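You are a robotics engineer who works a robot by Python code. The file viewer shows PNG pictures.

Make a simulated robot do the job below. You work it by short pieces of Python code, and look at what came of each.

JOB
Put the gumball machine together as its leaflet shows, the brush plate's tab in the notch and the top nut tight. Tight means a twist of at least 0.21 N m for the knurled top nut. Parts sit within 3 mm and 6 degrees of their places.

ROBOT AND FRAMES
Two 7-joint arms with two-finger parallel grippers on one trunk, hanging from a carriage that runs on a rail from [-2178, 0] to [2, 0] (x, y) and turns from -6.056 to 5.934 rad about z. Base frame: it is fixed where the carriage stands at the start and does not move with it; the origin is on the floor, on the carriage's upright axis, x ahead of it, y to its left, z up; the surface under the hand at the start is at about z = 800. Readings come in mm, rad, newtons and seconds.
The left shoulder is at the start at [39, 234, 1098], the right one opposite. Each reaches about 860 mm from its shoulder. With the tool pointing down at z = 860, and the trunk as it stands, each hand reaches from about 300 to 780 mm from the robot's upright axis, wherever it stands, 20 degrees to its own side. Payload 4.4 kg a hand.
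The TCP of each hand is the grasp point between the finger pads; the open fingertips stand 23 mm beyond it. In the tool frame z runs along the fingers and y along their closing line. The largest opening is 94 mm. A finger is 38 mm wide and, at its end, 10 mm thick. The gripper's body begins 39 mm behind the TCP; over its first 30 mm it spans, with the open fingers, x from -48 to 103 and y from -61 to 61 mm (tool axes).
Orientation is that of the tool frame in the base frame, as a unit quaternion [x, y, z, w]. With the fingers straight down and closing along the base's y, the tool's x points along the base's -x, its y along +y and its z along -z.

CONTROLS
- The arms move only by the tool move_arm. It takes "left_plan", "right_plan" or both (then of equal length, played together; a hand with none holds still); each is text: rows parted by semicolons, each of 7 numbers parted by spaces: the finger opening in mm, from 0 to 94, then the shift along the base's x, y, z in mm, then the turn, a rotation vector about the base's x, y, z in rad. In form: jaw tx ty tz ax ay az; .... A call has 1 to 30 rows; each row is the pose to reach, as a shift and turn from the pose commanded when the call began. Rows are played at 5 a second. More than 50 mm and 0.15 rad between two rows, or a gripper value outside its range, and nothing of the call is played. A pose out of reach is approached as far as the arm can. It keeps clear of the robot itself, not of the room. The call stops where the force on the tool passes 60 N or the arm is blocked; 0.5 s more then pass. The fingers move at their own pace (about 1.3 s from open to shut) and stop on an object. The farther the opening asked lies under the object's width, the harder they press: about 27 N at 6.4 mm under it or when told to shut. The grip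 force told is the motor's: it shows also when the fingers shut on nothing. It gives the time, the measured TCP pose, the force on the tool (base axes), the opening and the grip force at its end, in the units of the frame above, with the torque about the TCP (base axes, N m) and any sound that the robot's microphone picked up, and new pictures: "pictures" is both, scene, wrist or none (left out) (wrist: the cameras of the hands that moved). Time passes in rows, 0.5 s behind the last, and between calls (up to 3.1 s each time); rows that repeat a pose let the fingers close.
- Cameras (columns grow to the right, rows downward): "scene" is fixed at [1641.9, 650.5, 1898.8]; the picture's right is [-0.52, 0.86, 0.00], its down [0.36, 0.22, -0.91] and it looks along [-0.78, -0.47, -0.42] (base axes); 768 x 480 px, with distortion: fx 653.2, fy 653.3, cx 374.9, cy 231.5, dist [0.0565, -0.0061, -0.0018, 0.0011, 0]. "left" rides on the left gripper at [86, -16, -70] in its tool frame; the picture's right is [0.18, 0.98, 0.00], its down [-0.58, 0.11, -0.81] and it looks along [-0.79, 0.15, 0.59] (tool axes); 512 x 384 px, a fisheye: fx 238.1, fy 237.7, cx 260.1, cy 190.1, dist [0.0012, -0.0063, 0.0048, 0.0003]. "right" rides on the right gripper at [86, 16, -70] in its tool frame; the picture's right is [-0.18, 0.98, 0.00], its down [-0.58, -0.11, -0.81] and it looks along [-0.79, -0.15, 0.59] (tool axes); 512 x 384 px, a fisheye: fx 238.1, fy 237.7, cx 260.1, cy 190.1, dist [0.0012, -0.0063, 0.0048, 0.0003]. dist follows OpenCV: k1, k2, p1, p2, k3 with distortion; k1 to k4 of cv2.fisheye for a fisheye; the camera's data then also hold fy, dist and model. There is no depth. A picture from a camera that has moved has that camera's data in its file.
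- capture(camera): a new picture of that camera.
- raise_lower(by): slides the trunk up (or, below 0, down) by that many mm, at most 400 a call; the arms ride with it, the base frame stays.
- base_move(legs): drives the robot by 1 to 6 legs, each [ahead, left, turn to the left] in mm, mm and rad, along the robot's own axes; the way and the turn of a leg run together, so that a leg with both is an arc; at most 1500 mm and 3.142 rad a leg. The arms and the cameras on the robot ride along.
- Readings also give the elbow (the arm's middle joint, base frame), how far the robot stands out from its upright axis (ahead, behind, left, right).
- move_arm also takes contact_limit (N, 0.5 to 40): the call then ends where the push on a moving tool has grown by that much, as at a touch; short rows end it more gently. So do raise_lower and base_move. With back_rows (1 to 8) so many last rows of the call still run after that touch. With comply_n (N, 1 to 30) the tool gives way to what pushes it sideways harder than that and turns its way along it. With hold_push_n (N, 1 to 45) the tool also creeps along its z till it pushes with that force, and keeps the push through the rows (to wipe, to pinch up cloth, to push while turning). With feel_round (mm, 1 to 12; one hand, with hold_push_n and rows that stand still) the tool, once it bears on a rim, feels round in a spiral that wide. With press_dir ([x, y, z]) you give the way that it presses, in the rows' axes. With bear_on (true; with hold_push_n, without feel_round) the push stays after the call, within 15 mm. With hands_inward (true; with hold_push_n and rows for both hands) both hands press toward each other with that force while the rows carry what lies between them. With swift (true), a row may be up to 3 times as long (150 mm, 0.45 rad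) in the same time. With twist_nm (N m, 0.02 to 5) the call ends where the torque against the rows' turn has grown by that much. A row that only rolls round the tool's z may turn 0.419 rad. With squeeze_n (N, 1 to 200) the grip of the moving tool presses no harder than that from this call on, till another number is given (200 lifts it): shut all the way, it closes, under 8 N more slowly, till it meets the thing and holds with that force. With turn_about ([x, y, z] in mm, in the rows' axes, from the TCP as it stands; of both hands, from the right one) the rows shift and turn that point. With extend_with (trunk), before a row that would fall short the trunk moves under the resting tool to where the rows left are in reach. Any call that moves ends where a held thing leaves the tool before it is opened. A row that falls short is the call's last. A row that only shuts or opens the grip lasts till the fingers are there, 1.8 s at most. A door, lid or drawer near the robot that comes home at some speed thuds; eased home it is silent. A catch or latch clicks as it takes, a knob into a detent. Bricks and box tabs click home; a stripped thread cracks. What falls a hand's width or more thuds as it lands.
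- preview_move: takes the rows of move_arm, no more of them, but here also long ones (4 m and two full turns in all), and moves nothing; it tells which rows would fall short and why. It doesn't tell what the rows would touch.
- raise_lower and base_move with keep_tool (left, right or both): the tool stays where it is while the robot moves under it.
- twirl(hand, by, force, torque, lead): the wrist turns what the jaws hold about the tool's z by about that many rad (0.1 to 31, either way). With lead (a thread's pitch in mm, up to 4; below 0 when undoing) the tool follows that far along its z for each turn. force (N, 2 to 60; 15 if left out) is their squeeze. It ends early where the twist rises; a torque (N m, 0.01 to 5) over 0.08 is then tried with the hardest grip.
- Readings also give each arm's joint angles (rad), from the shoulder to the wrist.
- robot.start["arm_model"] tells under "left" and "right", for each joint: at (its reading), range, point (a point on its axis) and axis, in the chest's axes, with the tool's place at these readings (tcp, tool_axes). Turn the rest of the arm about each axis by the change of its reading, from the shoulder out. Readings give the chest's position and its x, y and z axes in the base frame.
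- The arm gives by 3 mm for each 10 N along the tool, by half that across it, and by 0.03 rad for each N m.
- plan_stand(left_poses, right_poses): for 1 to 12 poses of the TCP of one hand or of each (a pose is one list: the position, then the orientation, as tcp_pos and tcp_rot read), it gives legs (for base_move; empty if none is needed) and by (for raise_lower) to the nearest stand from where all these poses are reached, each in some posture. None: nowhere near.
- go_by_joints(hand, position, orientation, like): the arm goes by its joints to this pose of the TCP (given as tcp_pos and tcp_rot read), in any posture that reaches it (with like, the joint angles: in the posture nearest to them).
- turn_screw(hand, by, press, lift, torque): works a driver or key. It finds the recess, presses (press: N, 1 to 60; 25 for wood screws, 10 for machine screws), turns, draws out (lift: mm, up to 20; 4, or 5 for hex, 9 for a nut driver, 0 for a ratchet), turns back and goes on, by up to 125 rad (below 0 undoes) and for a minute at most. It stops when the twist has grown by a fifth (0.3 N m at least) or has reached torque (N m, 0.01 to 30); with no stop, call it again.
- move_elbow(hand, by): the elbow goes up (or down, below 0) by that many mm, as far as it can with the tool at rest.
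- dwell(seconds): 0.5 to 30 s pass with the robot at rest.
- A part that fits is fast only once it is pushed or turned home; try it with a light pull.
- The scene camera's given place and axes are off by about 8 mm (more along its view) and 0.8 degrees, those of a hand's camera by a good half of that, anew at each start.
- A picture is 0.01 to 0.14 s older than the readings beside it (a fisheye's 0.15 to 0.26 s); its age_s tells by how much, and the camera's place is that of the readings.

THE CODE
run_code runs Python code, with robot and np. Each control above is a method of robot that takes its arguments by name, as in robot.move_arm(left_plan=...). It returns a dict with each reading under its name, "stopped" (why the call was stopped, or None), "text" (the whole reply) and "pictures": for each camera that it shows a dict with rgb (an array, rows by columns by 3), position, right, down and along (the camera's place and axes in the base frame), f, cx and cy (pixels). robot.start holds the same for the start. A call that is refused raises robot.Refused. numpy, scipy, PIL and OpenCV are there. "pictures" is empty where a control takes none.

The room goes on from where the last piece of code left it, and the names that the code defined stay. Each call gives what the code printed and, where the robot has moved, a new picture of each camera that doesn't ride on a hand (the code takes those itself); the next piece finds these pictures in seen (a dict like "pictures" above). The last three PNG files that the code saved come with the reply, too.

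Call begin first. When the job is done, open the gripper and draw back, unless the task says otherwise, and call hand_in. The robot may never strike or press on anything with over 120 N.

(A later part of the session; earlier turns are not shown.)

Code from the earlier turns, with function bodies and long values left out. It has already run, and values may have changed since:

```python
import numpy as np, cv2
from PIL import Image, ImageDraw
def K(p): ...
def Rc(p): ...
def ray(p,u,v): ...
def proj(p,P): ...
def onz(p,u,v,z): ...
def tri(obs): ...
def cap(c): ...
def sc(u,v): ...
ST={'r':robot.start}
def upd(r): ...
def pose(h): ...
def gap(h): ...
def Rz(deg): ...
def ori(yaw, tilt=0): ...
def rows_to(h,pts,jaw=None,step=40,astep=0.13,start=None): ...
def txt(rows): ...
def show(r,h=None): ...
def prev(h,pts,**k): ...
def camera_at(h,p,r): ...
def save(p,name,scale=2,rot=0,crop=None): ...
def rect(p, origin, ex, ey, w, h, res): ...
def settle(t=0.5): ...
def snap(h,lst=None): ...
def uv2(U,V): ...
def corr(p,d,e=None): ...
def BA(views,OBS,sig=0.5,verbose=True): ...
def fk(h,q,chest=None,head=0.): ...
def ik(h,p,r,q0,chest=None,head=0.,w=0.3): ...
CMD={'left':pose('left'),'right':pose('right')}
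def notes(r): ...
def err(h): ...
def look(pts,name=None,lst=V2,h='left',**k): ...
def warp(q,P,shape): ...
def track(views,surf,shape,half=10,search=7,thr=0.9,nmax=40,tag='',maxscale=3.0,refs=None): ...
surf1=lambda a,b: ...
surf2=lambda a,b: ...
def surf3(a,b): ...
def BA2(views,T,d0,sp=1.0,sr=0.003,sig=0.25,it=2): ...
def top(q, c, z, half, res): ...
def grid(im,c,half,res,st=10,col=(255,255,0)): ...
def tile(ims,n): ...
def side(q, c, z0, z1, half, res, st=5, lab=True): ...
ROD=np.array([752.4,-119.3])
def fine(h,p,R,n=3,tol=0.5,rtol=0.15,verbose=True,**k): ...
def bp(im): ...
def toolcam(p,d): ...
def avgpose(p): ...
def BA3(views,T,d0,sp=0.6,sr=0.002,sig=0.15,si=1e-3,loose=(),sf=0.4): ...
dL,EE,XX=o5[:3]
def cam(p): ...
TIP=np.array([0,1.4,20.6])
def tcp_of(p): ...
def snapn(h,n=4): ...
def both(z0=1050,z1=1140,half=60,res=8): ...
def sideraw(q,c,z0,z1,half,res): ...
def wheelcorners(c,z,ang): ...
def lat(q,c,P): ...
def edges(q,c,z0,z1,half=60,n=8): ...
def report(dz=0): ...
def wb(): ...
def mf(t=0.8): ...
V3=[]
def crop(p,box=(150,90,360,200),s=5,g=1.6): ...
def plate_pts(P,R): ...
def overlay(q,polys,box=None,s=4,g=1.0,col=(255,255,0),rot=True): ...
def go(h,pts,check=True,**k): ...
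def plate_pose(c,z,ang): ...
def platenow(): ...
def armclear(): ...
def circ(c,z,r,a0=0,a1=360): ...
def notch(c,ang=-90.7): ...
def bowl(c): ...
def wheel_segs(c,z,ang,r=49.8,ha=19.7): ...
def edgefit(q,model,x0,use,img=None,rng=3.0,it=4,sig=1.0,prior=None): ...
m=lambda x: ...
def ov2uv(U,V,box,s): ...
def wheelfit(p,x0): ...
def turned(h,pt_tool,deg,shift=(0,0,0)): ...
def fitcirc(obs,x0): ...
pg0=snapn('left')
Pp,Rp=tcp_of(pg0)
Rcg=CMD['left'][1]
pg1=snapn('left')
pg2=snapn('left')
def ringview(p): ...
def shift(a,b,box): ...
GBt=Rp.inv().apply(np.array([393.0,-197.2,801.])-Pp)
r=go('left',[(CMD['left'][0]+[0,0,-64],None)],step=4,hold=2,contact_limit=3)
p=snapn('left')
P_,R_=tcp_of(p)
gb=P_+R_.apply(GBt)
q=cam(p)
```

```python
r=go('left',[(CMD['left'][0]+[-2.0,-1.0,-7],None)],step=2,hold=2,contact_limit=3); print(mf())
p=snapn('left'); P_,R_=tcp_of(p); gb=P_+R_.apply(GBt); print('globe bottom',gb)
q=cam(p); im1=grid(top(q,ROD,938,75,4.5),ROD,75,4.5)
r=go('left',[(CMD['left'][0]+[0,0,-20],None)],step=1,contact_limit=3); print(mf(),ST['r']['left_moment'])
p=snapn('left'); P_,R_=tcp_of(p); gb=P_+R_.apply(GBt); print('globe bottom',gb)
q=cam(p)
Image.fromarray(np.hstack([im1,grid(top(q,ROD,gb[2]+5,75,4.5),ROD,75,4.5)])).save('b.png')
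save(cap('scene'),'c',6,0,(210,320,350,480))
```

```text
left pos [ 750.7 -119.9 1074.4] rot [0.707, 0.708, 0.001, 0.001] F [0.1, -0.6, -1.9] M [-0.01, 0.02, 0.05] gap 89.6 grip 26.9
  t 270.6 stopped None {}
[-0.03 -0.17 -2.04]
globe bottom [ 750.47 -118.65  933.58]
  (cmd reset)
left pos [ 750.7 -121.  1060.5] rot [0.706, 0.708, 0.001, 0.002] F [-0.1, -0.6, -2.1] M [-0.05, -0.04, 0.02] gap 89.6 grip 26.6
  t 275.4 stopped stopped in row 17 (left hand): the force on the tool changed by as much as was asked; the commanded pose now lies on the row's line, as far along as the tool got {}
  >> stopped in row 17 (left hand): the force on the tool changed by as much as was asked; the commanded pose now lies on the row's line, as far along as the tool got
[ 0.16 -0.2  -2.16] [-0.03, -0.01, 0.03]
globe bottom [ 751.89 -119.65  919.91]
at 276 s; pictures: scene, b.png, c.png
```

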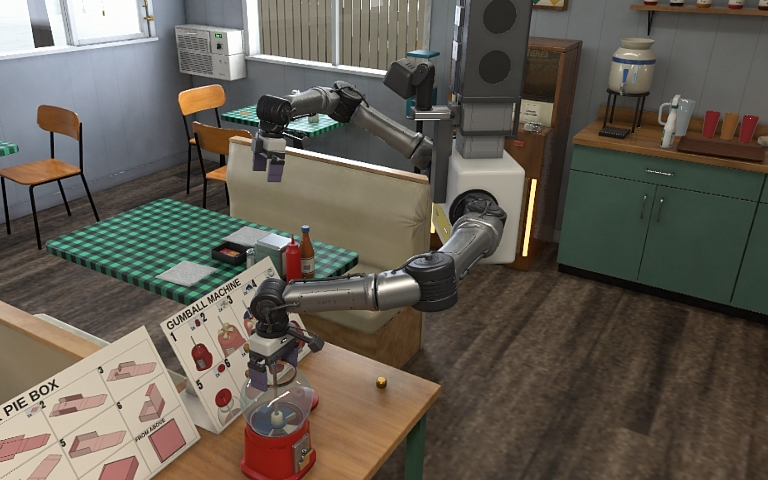

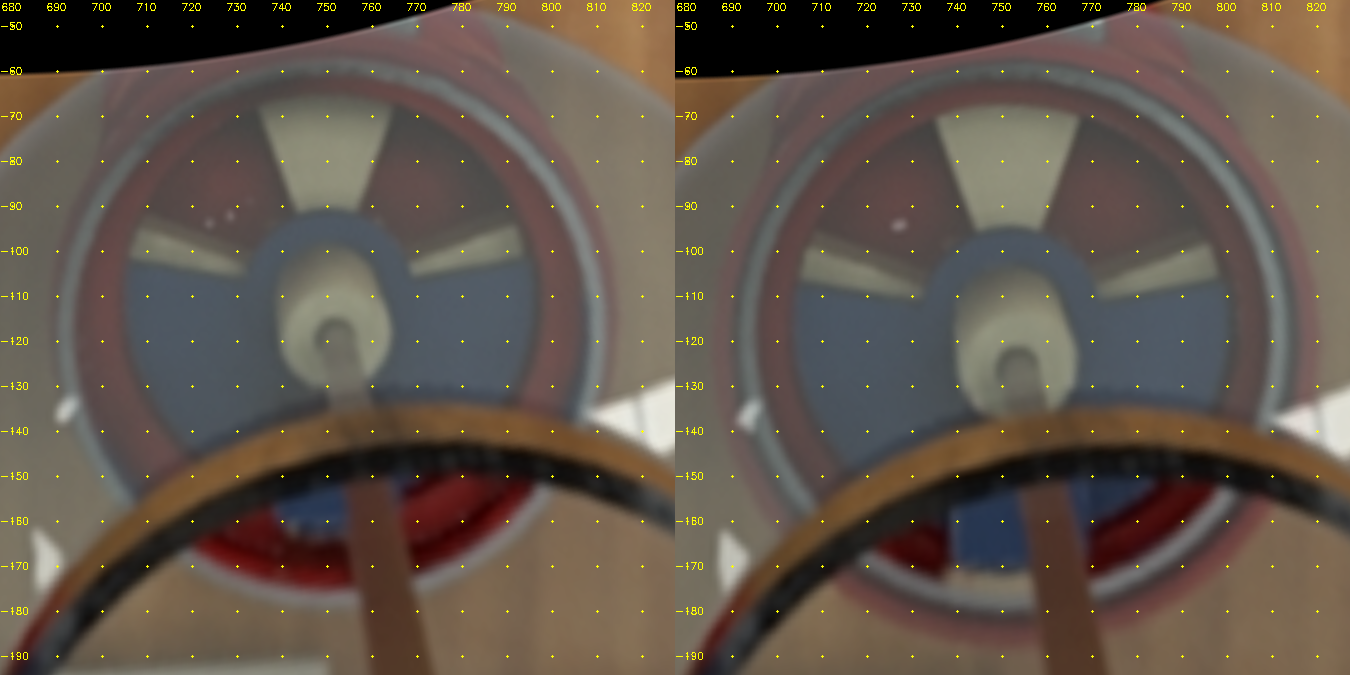

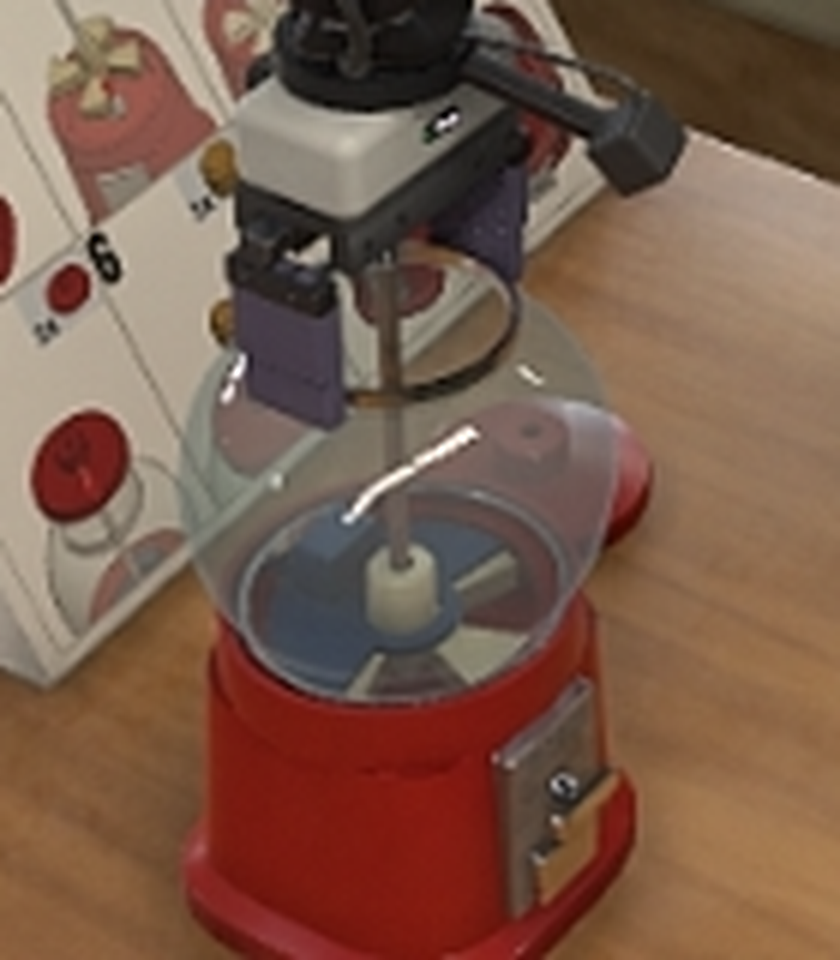

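```python
for i in range(3):
    go('left',[(CMD['left'][0]+[0,0,-0.6],None)],hold=2,quiet=True); F=mf(); print(F,pose('left')[0])
    if F[2]>-0.8: break
go('left',[(CMD['left'][0],None)],jaw=94,hold=5); print(mf())
r=go('left',[(CMD['left'][0]+[0,0,15],None)],step=2,contact_limit=2.5); assert not r['stopped']
look([(CMD['left'][0]+[0,0,55],None)],'a',lst=V3,step=10)
q=cam(V3[-1]); Image.fromarray(np.hstack([grid(top(q,ROD,1047,75,4.5),ROD,75,4.5),grid(top(q,ROD,925,75,4.5),ROD,75,4.5)])).save('b.png')
```

```text
[ 0.74  0.01 -0.9 ] [ 750.7 -121.1 1060.4]
[ 0.37 -0.13 -0.67] [ 750.8 -121.1 1060.4]
left pos [ 750.  -122.  1056.9] rot [0.707, 0.708, 0.001, 0.001] F [0.6, 0.3, -0.5] M [0.02, -0.01, 0.01] gap 94.1 grip 0.2
  t 281.0 stopped None {}
[-0.07 -0.16 -0.24]
left pos [ 749.9 -120.5 1074. ] rot [0.707, 0.708, 0.002, 0.002] F [0.5, 0.4, 0.5] M [-0.04, 0.04, -0.02] gap 94.1 grip 0.0
  t 283.7 stopped None {}
5 [ 751.8 -121.5 1128.8] meas-cmd [ 1.1 -0.5 -0.5] [ 0.08  0.08 -0.08] chest z 1249.6 elbow [579.6, 160.7, 1290.3]
at 286 s; pictures: scene, a.png, b.png
```

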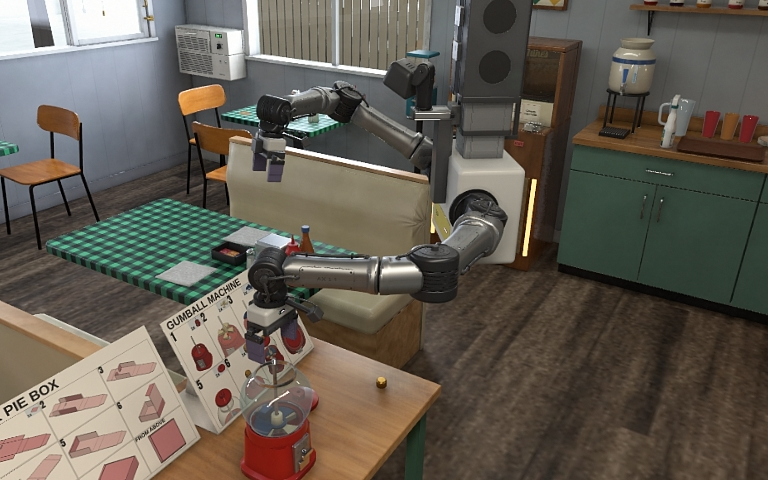

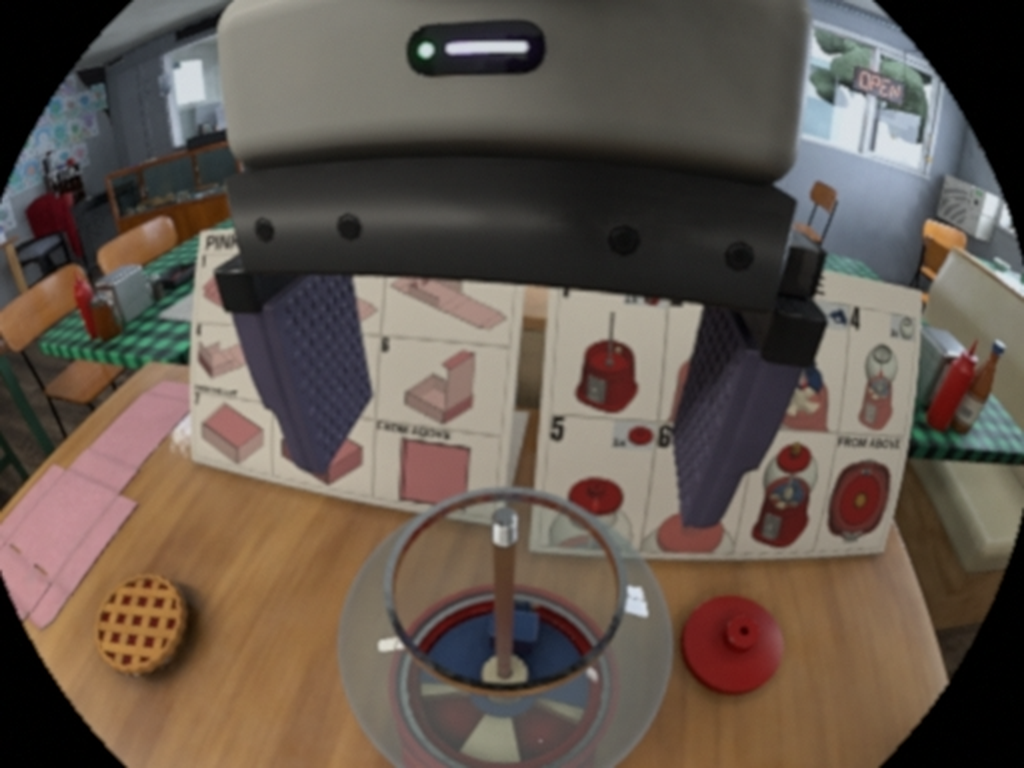

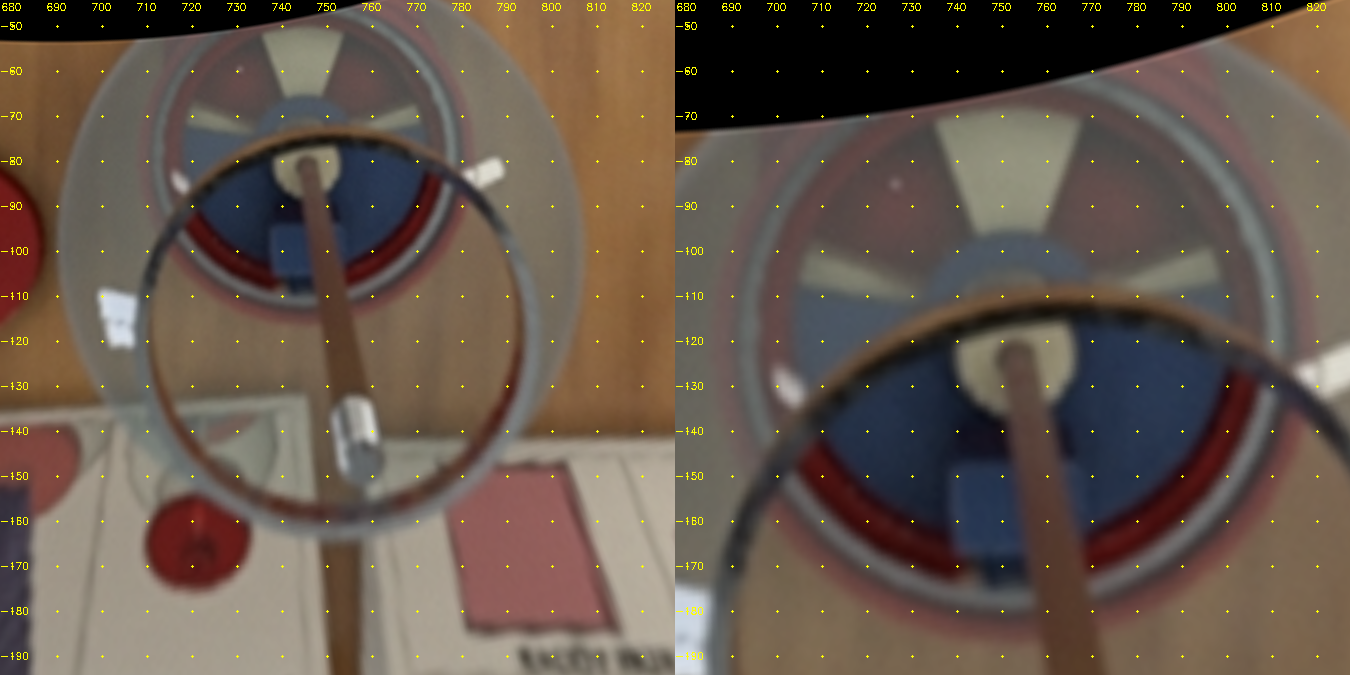

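```python
VLd=[]
go('left',[([640,-140,1130],ori(-90,0)),([557,-170,1000],ori(-90,0))])
look([([556,-208,900],ori(-90,0))],'a',lst=VLd)
look([([500,-190,900],ori(-40,10)),([480,-208,880],ori(0,30))],None,lst=VLd)
LC=np.array([557.3,-208.])
q1,q2=[cam(p) for p in VLd]
print(tri([(q1,*proj(q1,[*LC,835])[0]),(q2,*proj(q2,[*LC,835])[0])]))
Image.fromarray(tile([grid(top(q1,LC,835,30,10),LC,30,10,5),grid(top(q2,LC,835,30,10),LC,30,10,5),side(q1,LC,745,865,60,5),side(q2,LC,745,865,60,5)],2)).save('b.png')
```

```text
left pos [ 555.8 -171.8  996.2] rot [0.707, 0.708, -0.001, -0.003] F [-0.5, -0.6, 1.8] M [0.0, 0.01, -0.01] gap 94.1 grip 0.0
  t 288.1 stopped None {}
0 [ 555.1 -207.6  898.9] meas-cmd [-0.9  0.4 -1.1] [0.16 0.32 0.08] chest z 1246.1 elbow [581.8, 80.2, 1212.8]
1 [ 477.4 -207.7  877.8] meas-cmd [-2.6  0.3 -2.2] [-0.43  0.34 -0.59] chest z 1245.2 elbow [566.6, 39.5, 1156.7]
(array([ 557.3, -208. ,  835. ]), [array([0., 0.]), array([-0., -0.])])
at 294 s; pictures: scene, a.png, b.png
```

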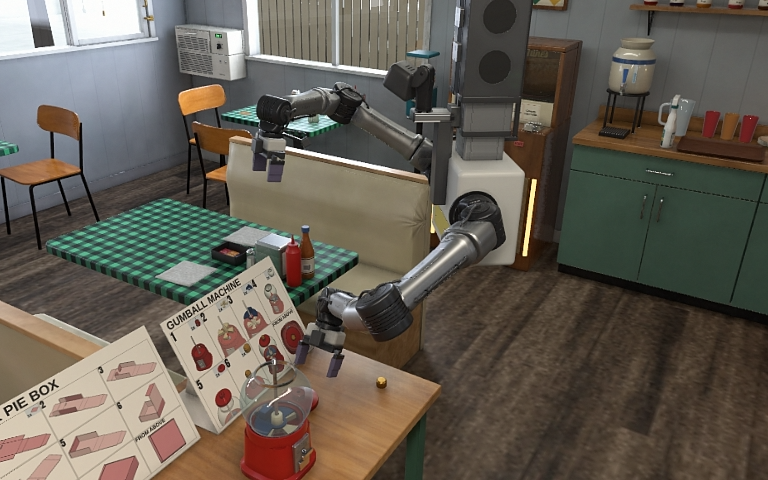

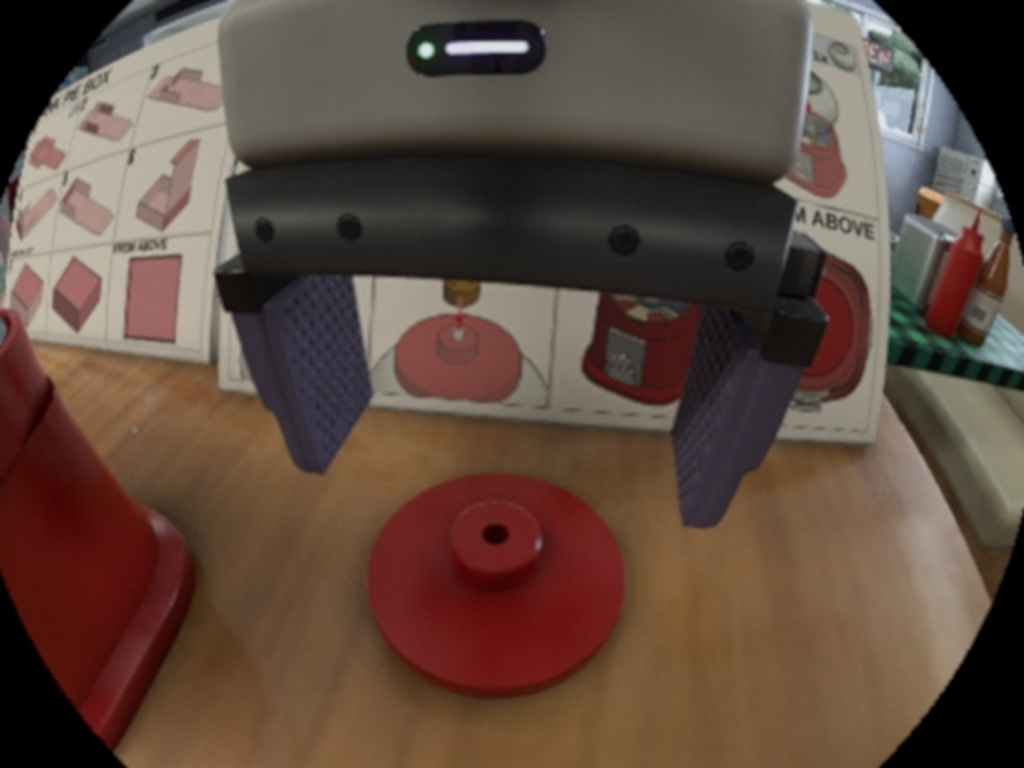

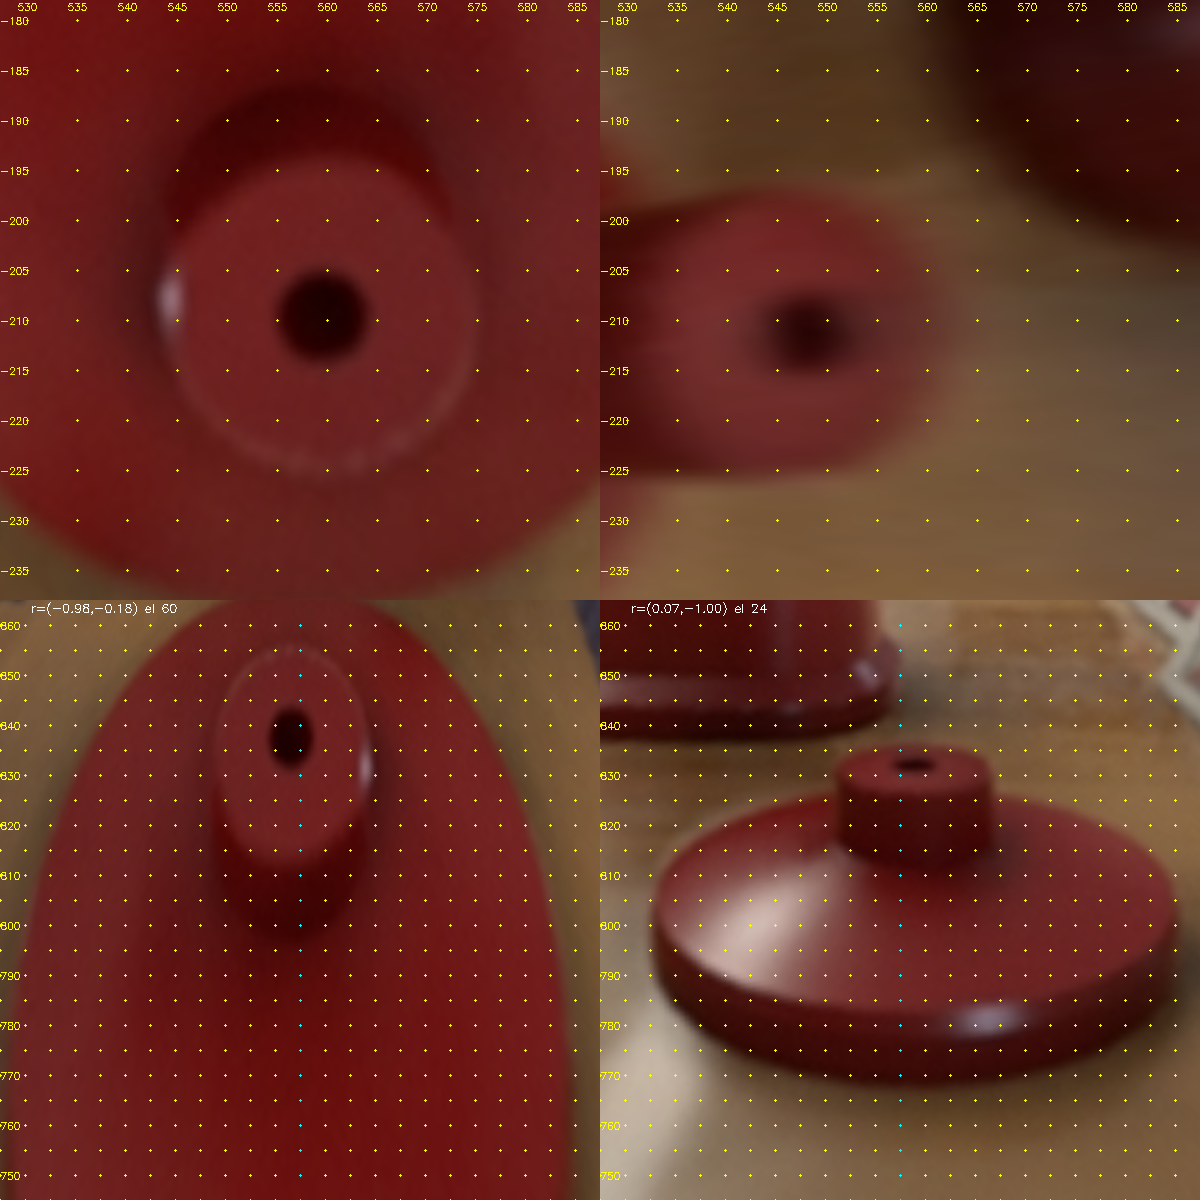

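```python
X,res=tri([(q1,*proj(q1,[559.5,-209.5,835])[0]),(q2,*proj(q2,[548,-211.2,835])[0])]); print(X,res); LC=X[:2]
go('left',[([480,-208,960],ori(0,15)),([520,-208,1130],ori(-60,0))],hold=1)
r=upd(robot.base_move(legs=[[0,0,0.2]])); notes(r); assert not r['stopped']
r=upd(robot.raise_lower(by=-50)); notes(r); assert not r['stopped']
settle(); show(ST['r']); print(ST['r']['robot x, y, heading'],ST['r']['chest position'])
CMD['left']=pose('left'); CMD['right']=pose('right')
Rl=ori(-90,0); Pl=np.array([*LC,820.5])-Rl.apply(TIP); print(Pl)
go('left',[(Pl+[0,0,150],Rl),(Pl+[0,0,20],Rl)],jaw=50,step=30,hold=2); settle()
p=snapn('left'); print(tcp_of(p)[0],err('left')); q=cam(p)
Image.fromarray(grid(top(q,LC,X[2],45,10),LC,45,10,5)).save('b.png')
```

```text
[ 559.77 -211.04  831.76] [array([-0.1, -0.9]), array([-0.6,  0.4])]
left pos [ 520.  -207.6 1128.2] rot [0.503, 0.864, -0.003, -0.003] F [0.4, -0.1, -0.6] M [0.0, 0.03, 0.0] gap 94.1 grip 0.0
  t 297.0 stopped None {}
left pos [ 548.4 -103.  1078.4] rot [0.415, 0.91, -0.003, -0.001] F [0.5, 0.4, -0.2] M [0.03, 0.03, -0.04] gap 94.1 grip 0.2
right pos [ 395.  -428.8 1261.7] rot [0.137, 0.987, -0.014, 0.085] F [-0.2, 0.3, 0.0] M [-0.01, -0.02, -0.01] gap 94.0 grip 0.0
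  t 300.0 stopped None {}
[-8.4, -0.6, -0.723] [-0.3, 0.4, 1201.0]
[ 558.37 -211.04  841.1 ]
left pos [ 558.6 -209.8  862. ] rot [0.708, 0.706, -0.001, -0.001] F [0.6, 0.1, 0.3] M [-0.02, 0.0, 0.0] gap 49.9 grip 0.1
  t 302.6 stopped None {}
[ 558.26 -210.01  861.66] (array([0.13, 1.54, 1.  ]), array([ 0.  ,  0.16, -0.16]))
at 303 s; pictures: scene, b.png
```

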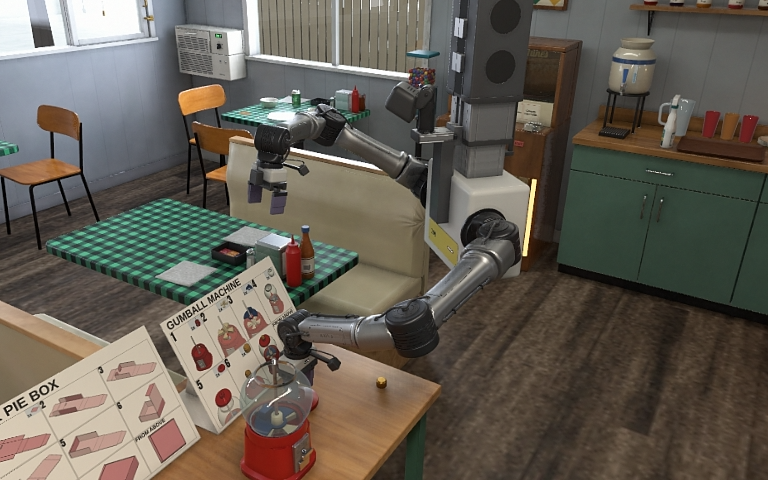

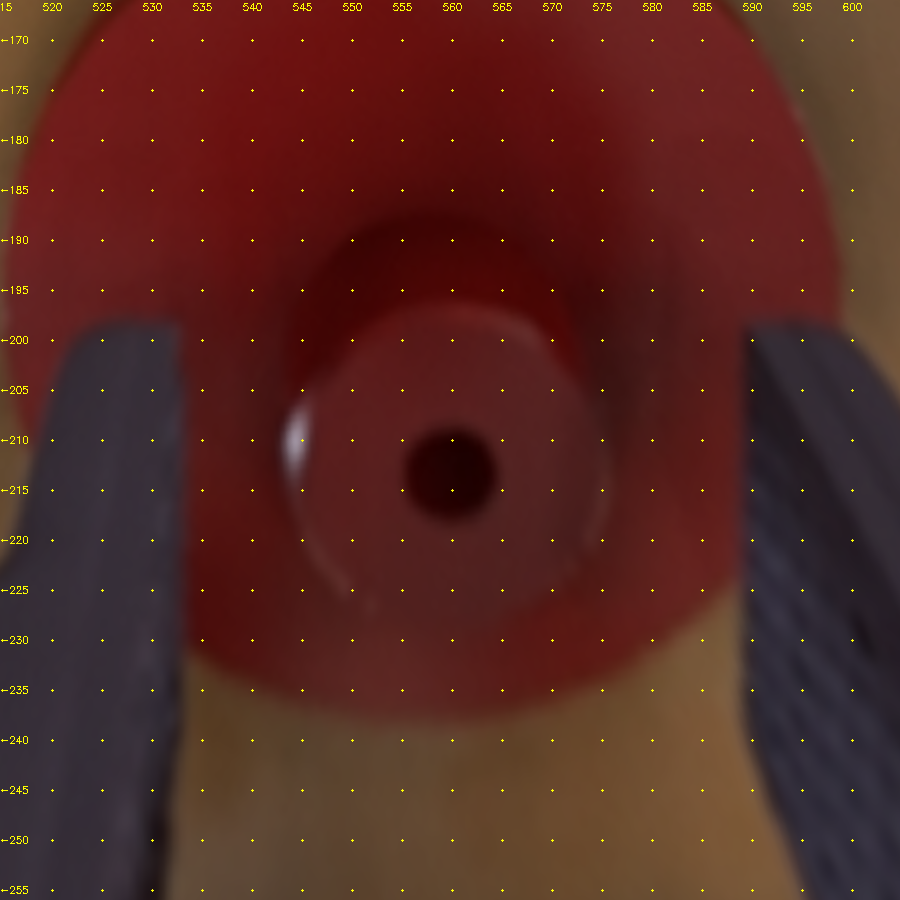

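```python
r=go('left',[(CMD['left'][0]+[0,-1.5,-19.5],None)],jaw=42,step=3,hold=2,contact_limit=3); settle()
pl0=snapn('left')
r=go('left',[(CMD['left'][0],None)],jaw=0,squeeze_n=22,hold=7); print(mf())
pl1=snapn('left'); Pp,Rp=tcp_of(pl1); Pp=(Pp+tcp_of(pl0)[0])/2; Rcl=CMD['left'][1]; print(Pp)
r=go('left',[(CMD['left'][0]+[0,0,30],None)],step=8,hold=2); print(mf())
pl2=snapn('left'); save(pl2,'a',2,180)
Image.fromarray(np.hstack([grid(top(cam(x),LC,832,30,10),LC,30,10,5) for x in (pl0,pl1)])).save('b.png')
print(shift(pl1,pl2,(245,140,275,175)))
```

```text
left pos [ 559.5 -211.8  841.7] rot [0.708, 0.706, -0.001, -0.001] F [0.8, 0.4, -0.2] M [0.01, -0.03, 0.02] gap 41.7 grip 0.2
  t 305.1 stopped None {}
left pos [ 559.3 -211.9  841.9] rot [0.708, 0.706, -0.001, -0.001] F [-0.7, 0.5, 0.2] M [-0.01, -0.06, 0.05] gap 31.0 grip 20.9
  t 308.0 stopped None {}
[-0.05 -0.06 -0.18]
[ 559.19 -211.84  841.43]
left pos [ 558.6 -212.1  871. ] rot [0.708, 0.706, -0.001, -0.001] F [0.1, 0.3, -1.3] M [-0.01, -0.02, -0.02] gap 31.0 grip 21.3
  t 310.2 stopped None {}
[-0.12  0.15 -1.71]
(array([-0.09, -0.11], dtype=float32), 0.993)
at 311 s; pictures: scene, a.png, b.png
```

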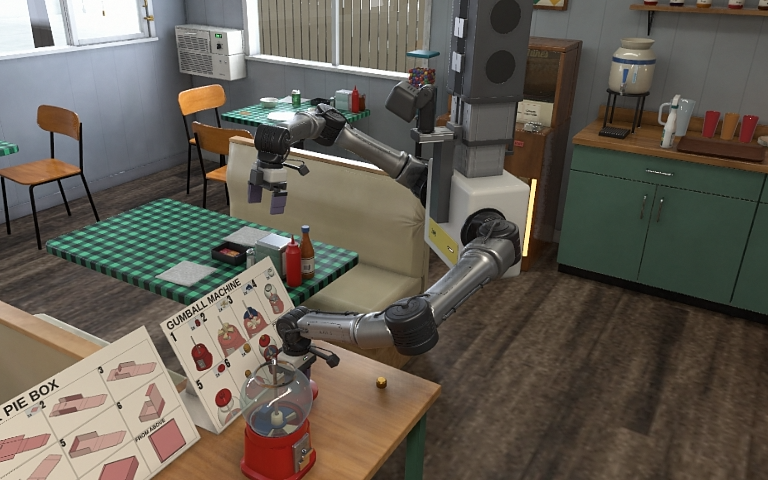

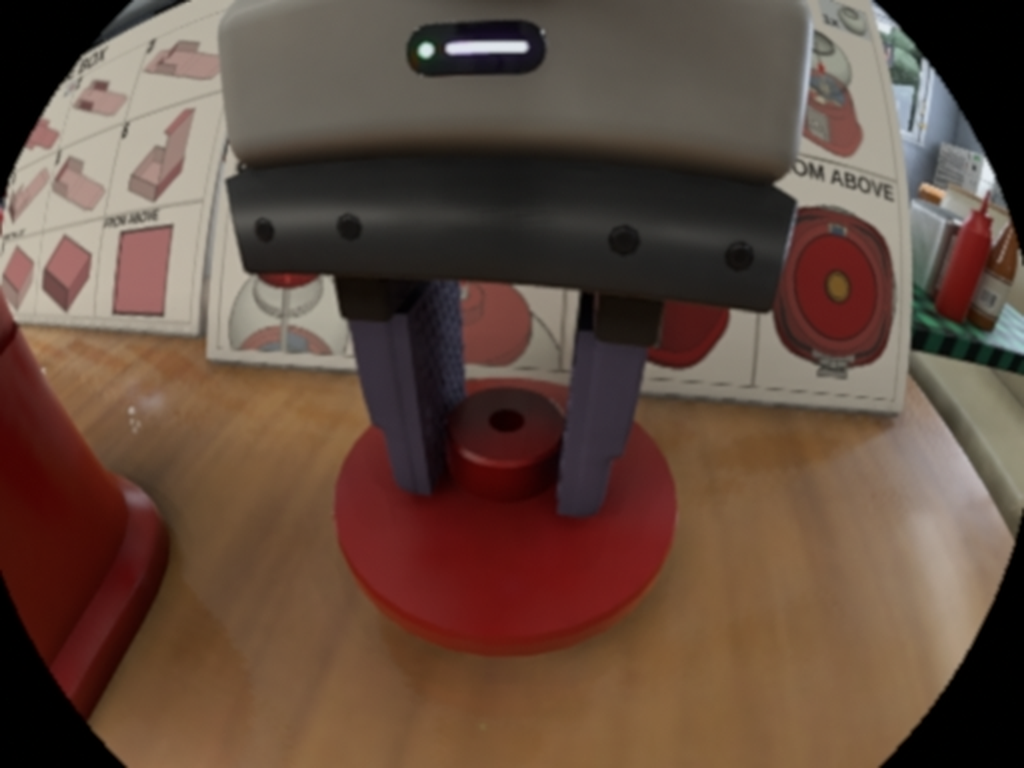

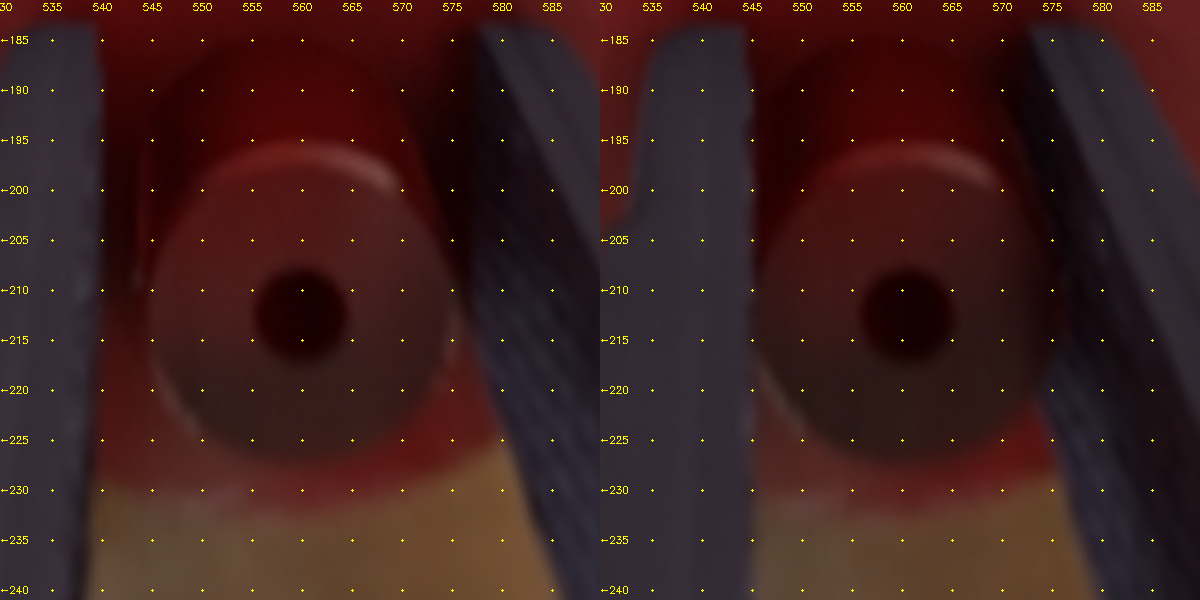

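```python
LHt=Rp.inv().apply(np.array([560.3,-211.7,832.7])-Pp); LZ=Rp.inv().apply([0,0,1]); print(LHt,LZ)
def lidpose(c,ztop): return np.array([c[0],c[1],ztop])-Rcl.apply(LHt),Rcl
go('left',[([558,-205,1000],None),([600,-180,1165],None),lidpose((751.8,-119.3),1150)],step=22)
go('left',[lidpose((751.8,-119.3),1128)],step=8,hold=2,contact_limit=3)
path=[([480,-330,1200],ori(-5,30)),([560,-220,1150],ori(5,45)),([605,-155,1100],ori(8,48))]
go('right',path,hold=2); settle(0.8)
def lidnow(z0=1030,z1=1140):
    p=snapn('left'); P_,R_=tcp_of(p); c=P_+R_.apply(LHt); print('lid hole top',c,R_.apply(LZ)*57.3)
    pr=snapn('right')
    Image.fromarray(side(pr,ROD,z0,z1,65,8)).save('b.png')
    q=cam(p); Image.fromarray(np.hstack([grid(top(q,ROD,938,40,7),ROD,40,7,5),grid(top(q,ROD,c[2],40,7),ROD,40,7,5)])).save('c.png')
    return p,pr,c
p,pr,c=lidnow(); save(p,'a',2,180)
```

```text
[0.13 1.13 8.72] [ 0. -0. -1.]
left pos [ 753.2 -117.3 1157.4] rot [0.708, 0.706, -0.001, -0.002] F [0.2, 0.3, -1.7] M [-0.03, 0.01, 0.01] gap 31.0 grip 21.0
  t 315.8 stopped None {}
left pos [ 750.8 -116.8 1137.3] rot [0.708, 0.706, 0.0, -0.002] F [1.0, 0.4, -2.7] M [0.01, 0.02, 0.01] gap 31.0 grip 21.0
  t 317.2 stopped None {}
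right pos [ 605.2 -152.9 1096.8] rot [-0.062, 0.911, 0.027, 0.407] F [0.6, -0.8, 0.1] M [0.01, 0.0, 0.02] gap 94.0 grip 0.0
  t 320.0 stopped None {}
lid hole top [ 752.19 -117.1  1127.96] [ 0.04  0.02 57.3 ]
at 321 s; pictures: scene, b.png, c.png, a.png
```

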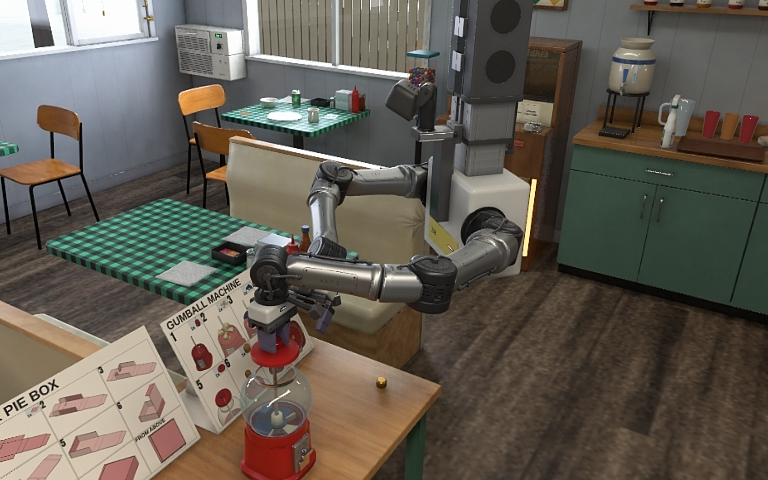

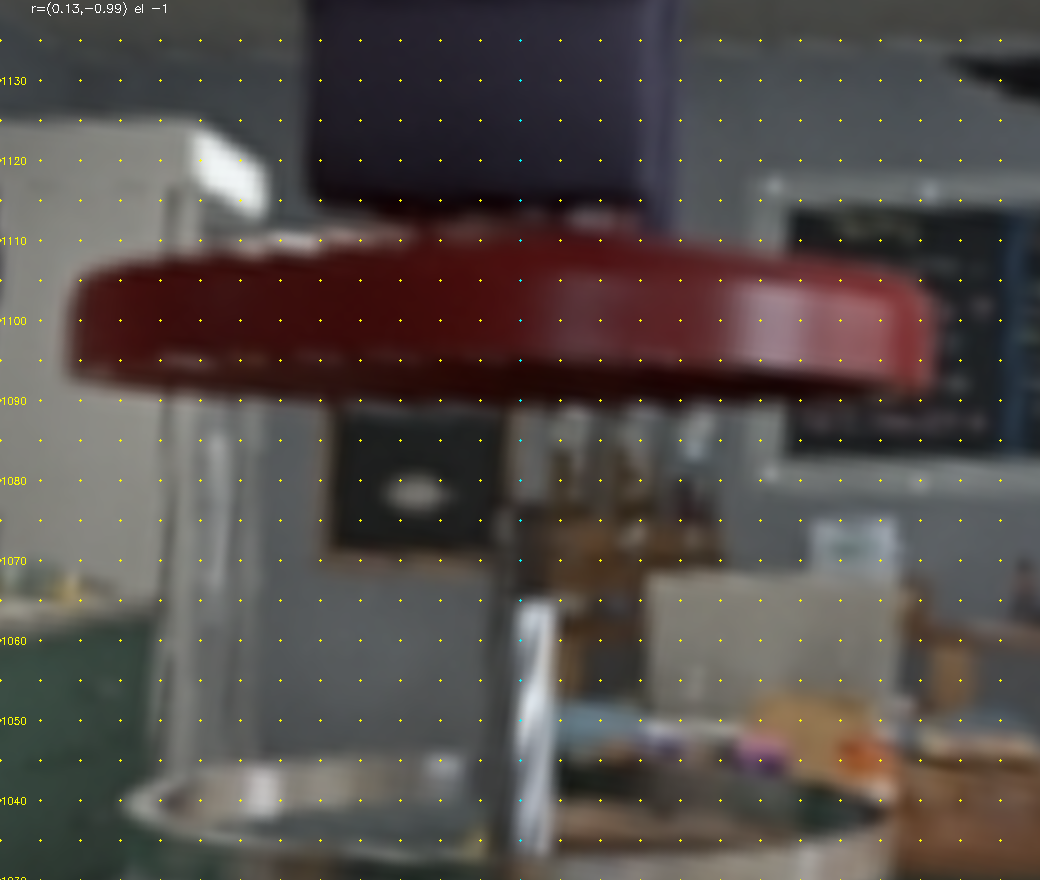

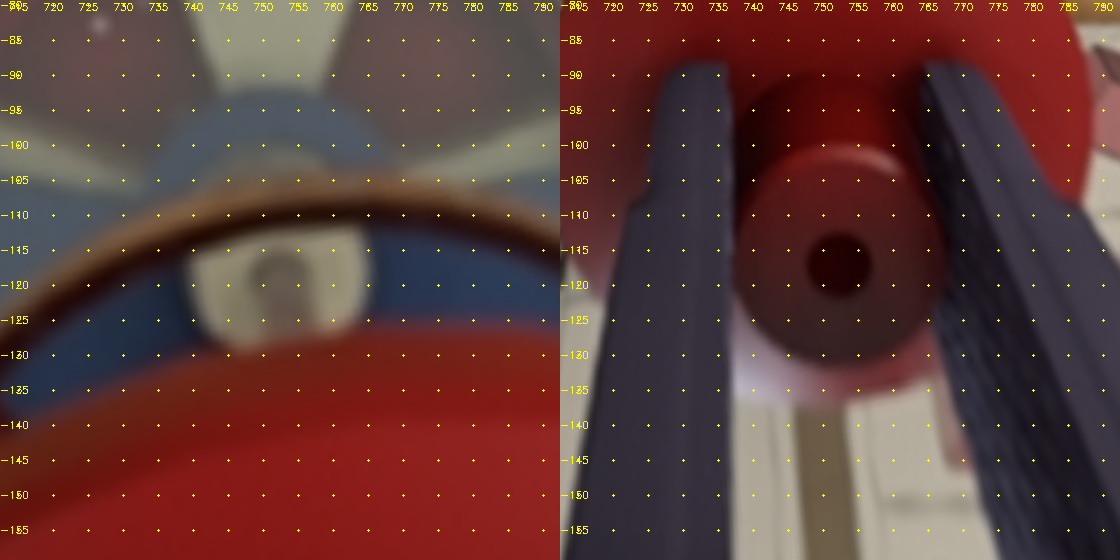

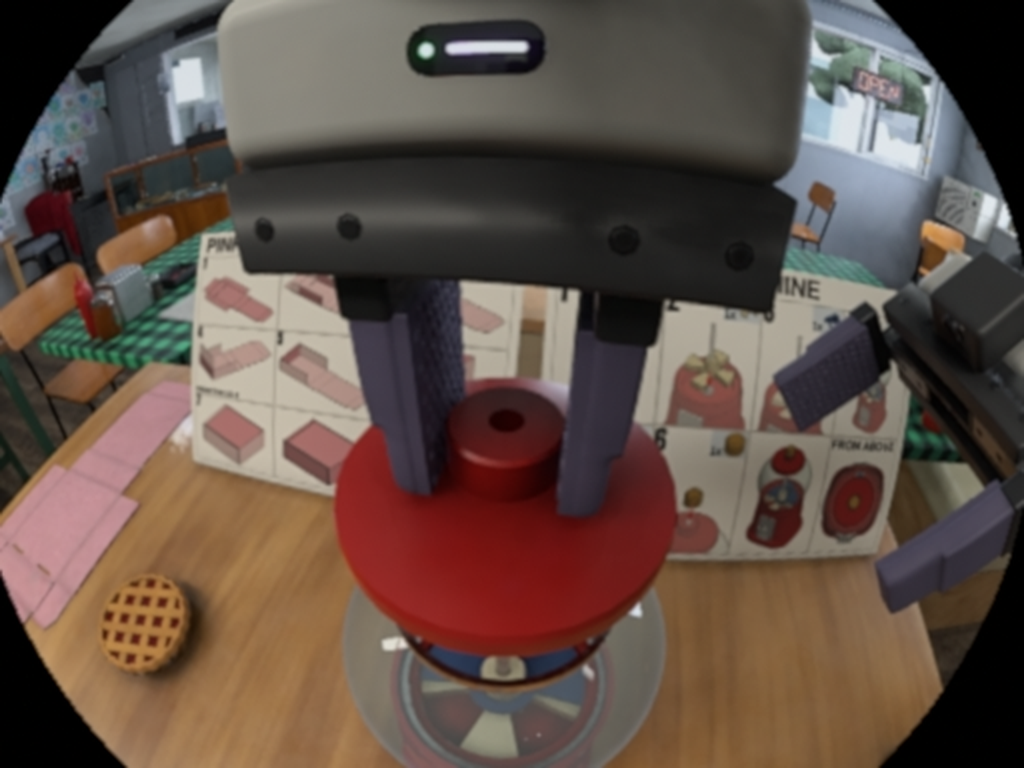

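```python
r=go('left',[(CMD['left'][0]+[0.1,-2.7,-4],None),(CMD['left'][0]+[0.1,-2.7,-14],None)],step=2,hold=2,contact_limit=2.5); print(mf())
p,pr,c=lidnow()
def rep():
    print('lid',edges(pr,ROD,c[2]-33,c[2]-27,65,n=6)); print('rod',edges(pr,ROD,1050,1060,12,3),'|',edges(pr,ROD,995,1005,12,3))
rep()
```

```text
left pos [ 750.3 -122.3 1122.2] rot [0.708, 0.706, -0.001, -0.001] F [-0.2, 0.6, -0.9] M [-0.01, 0.01, 0.01] gap 31.0 grip 21.0
  t 322.9 stopped None {}
[ 0.54  0.03 -1.69]
lid hole top [ 751.57 -121.64 1113.3 ] [ 0.09  0.01 57.3 ]
lid -52.7(6) 9.5(1) 31.8(2) 50.9(2) 53.8(1) 56.1(3)
rod -4.5(2) 0.0(8) 3.9(9) | -5.0(4) -0.9(2) 3.1(2)
at 324 s; pictures: scene, b.png, c.png
```

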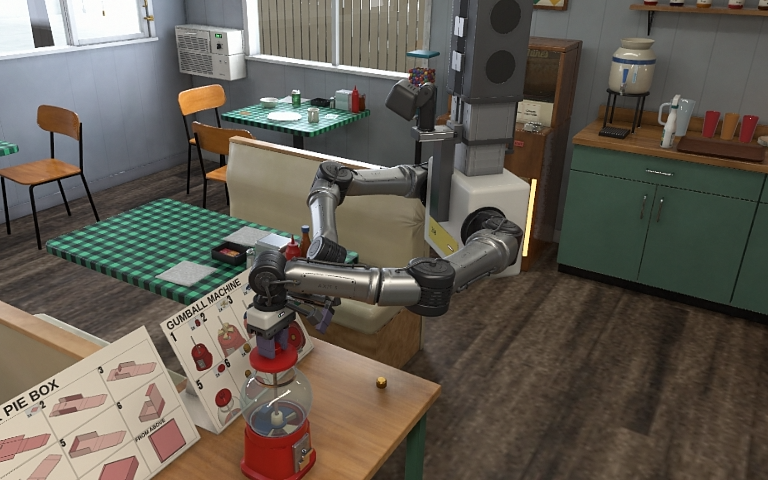

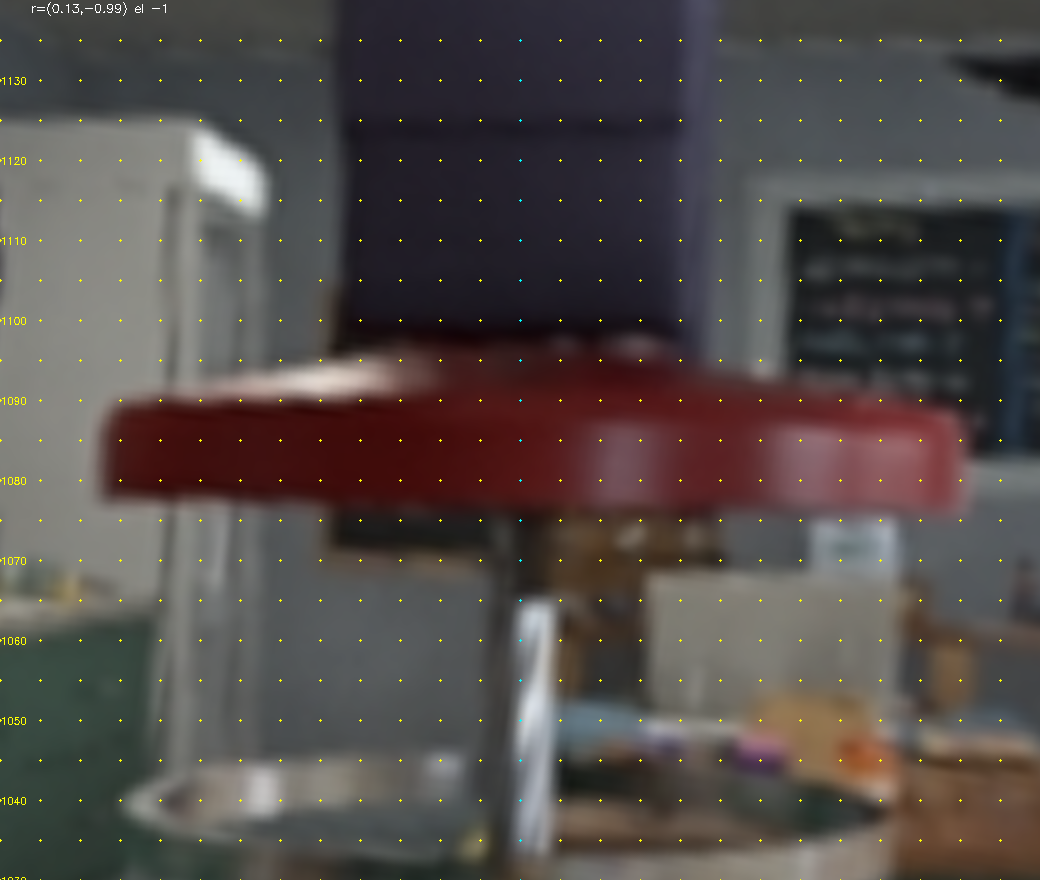

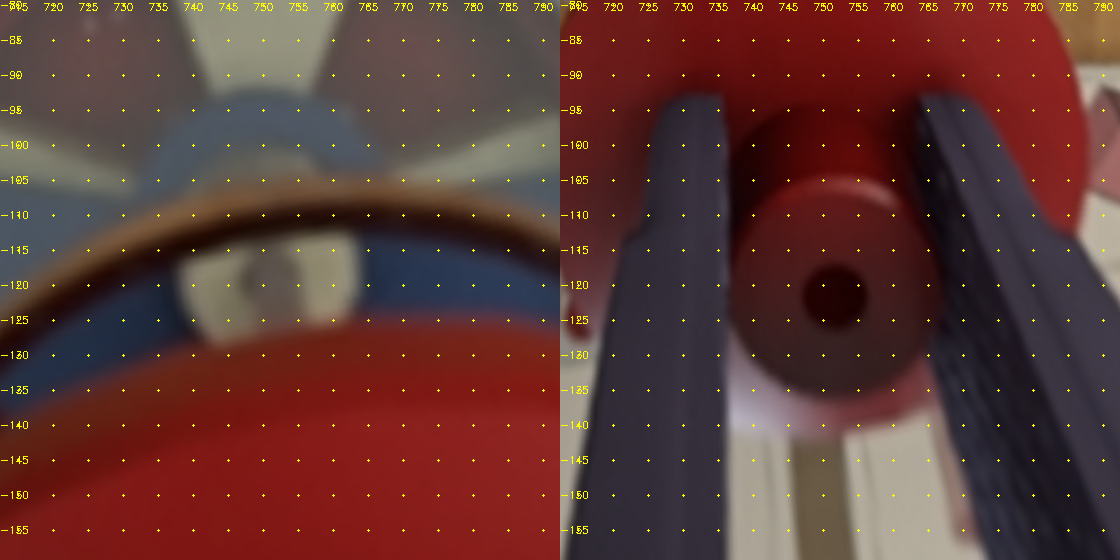

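```python
def lidoff():
    im,e,d=sideraw(pr,ROD,c[2]-33,c[2]-28,65,10); pr_=im.astype(float).mean(0); g=np.linalg.norm(np.gradient(cv2.GaussianBlur(pr_[None],(0,0),3)[0],axis=0),axis=1)
    a=g[70:170].argmax()+70; b=g[1170:1260].argmax()+1170
    return ((a+b)/20-65,(b-a)/10)
print(lidoff())
r=go('left',[(CMD['left'][0]+[-0.3,1.4,-3],None)],step=1.5,hold=2,contact_limit=2.5); print(mf())
p,pr,c=lidnow(); rep(); o,w=lidoff(); print(o,w)
if abs(o)<0.6 and not r['stopped']:
    r=go('left',[(CMD['left'][0]+[0,0,-16],None)],step=1,hold=1,contact_limit=2.5); print(mf())
    p,pr,c=lidnow(); rep()
```

```text
(np.float64(1.7999999999999972), np.float64(109.0))
left pos [ 750.5 -120.9 1118.9] rot [0.708, 0.706, -0.001, -0.001] F [0.0, -0.2, -1.1] M [-0.02, -0.01, -0.03] gap 31.0 grip 20.6
  t 324.9 stopped None {}
[ 0.22 -0.22 -1.84]
lid hole top [ 751.56 -119.86 1110.56] [ 0.05  0.02 57.3 ]
lid -54.1(6) 7.9(1) 15.7(1) 30.2(2) 49.2(1) 53.0(2)
rod -4.4(2) 0.0(8) 3.9(9) | -4.9(4) -0.9(2) 3.1(2)
-0.5499999999999972 107.3
  (cmd reset)
left pos [ 751.  -120.6 1113.2] rot [0.708, 0.706, -0.001, -0.001] F [0.5, -0.7, -0.9] M [-0.03, -0.03, 0.03] gap 31.0 grip 21.8
  t 328.2 stopped stopped in row 10 (left hand): the force on the tool changed by as much as was asked; the commanded pose now lies on the row's line, as far along as the tool got {}
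  >> stopped in row 10 (left hand): the force on the tool changed by as much as was asked; the commanded pose now lies on the row's line, as far along as the tool got
[-0.01 -0.1  -1.63]
lid hole top [ 752.04 -119.27 1104.24] [ 0.01  0.06 57.3 ]
lid -64.5(1) -54.8(6) 6.9(1) 14.6(1) 29.2(1) 51.8(2)
rod -4.4(2) 0.0(8) 3.9(9) | -4.9(4) -0.9(2) 3.1(2)
at 329 s; pictures: scene, b.png, c.png
```

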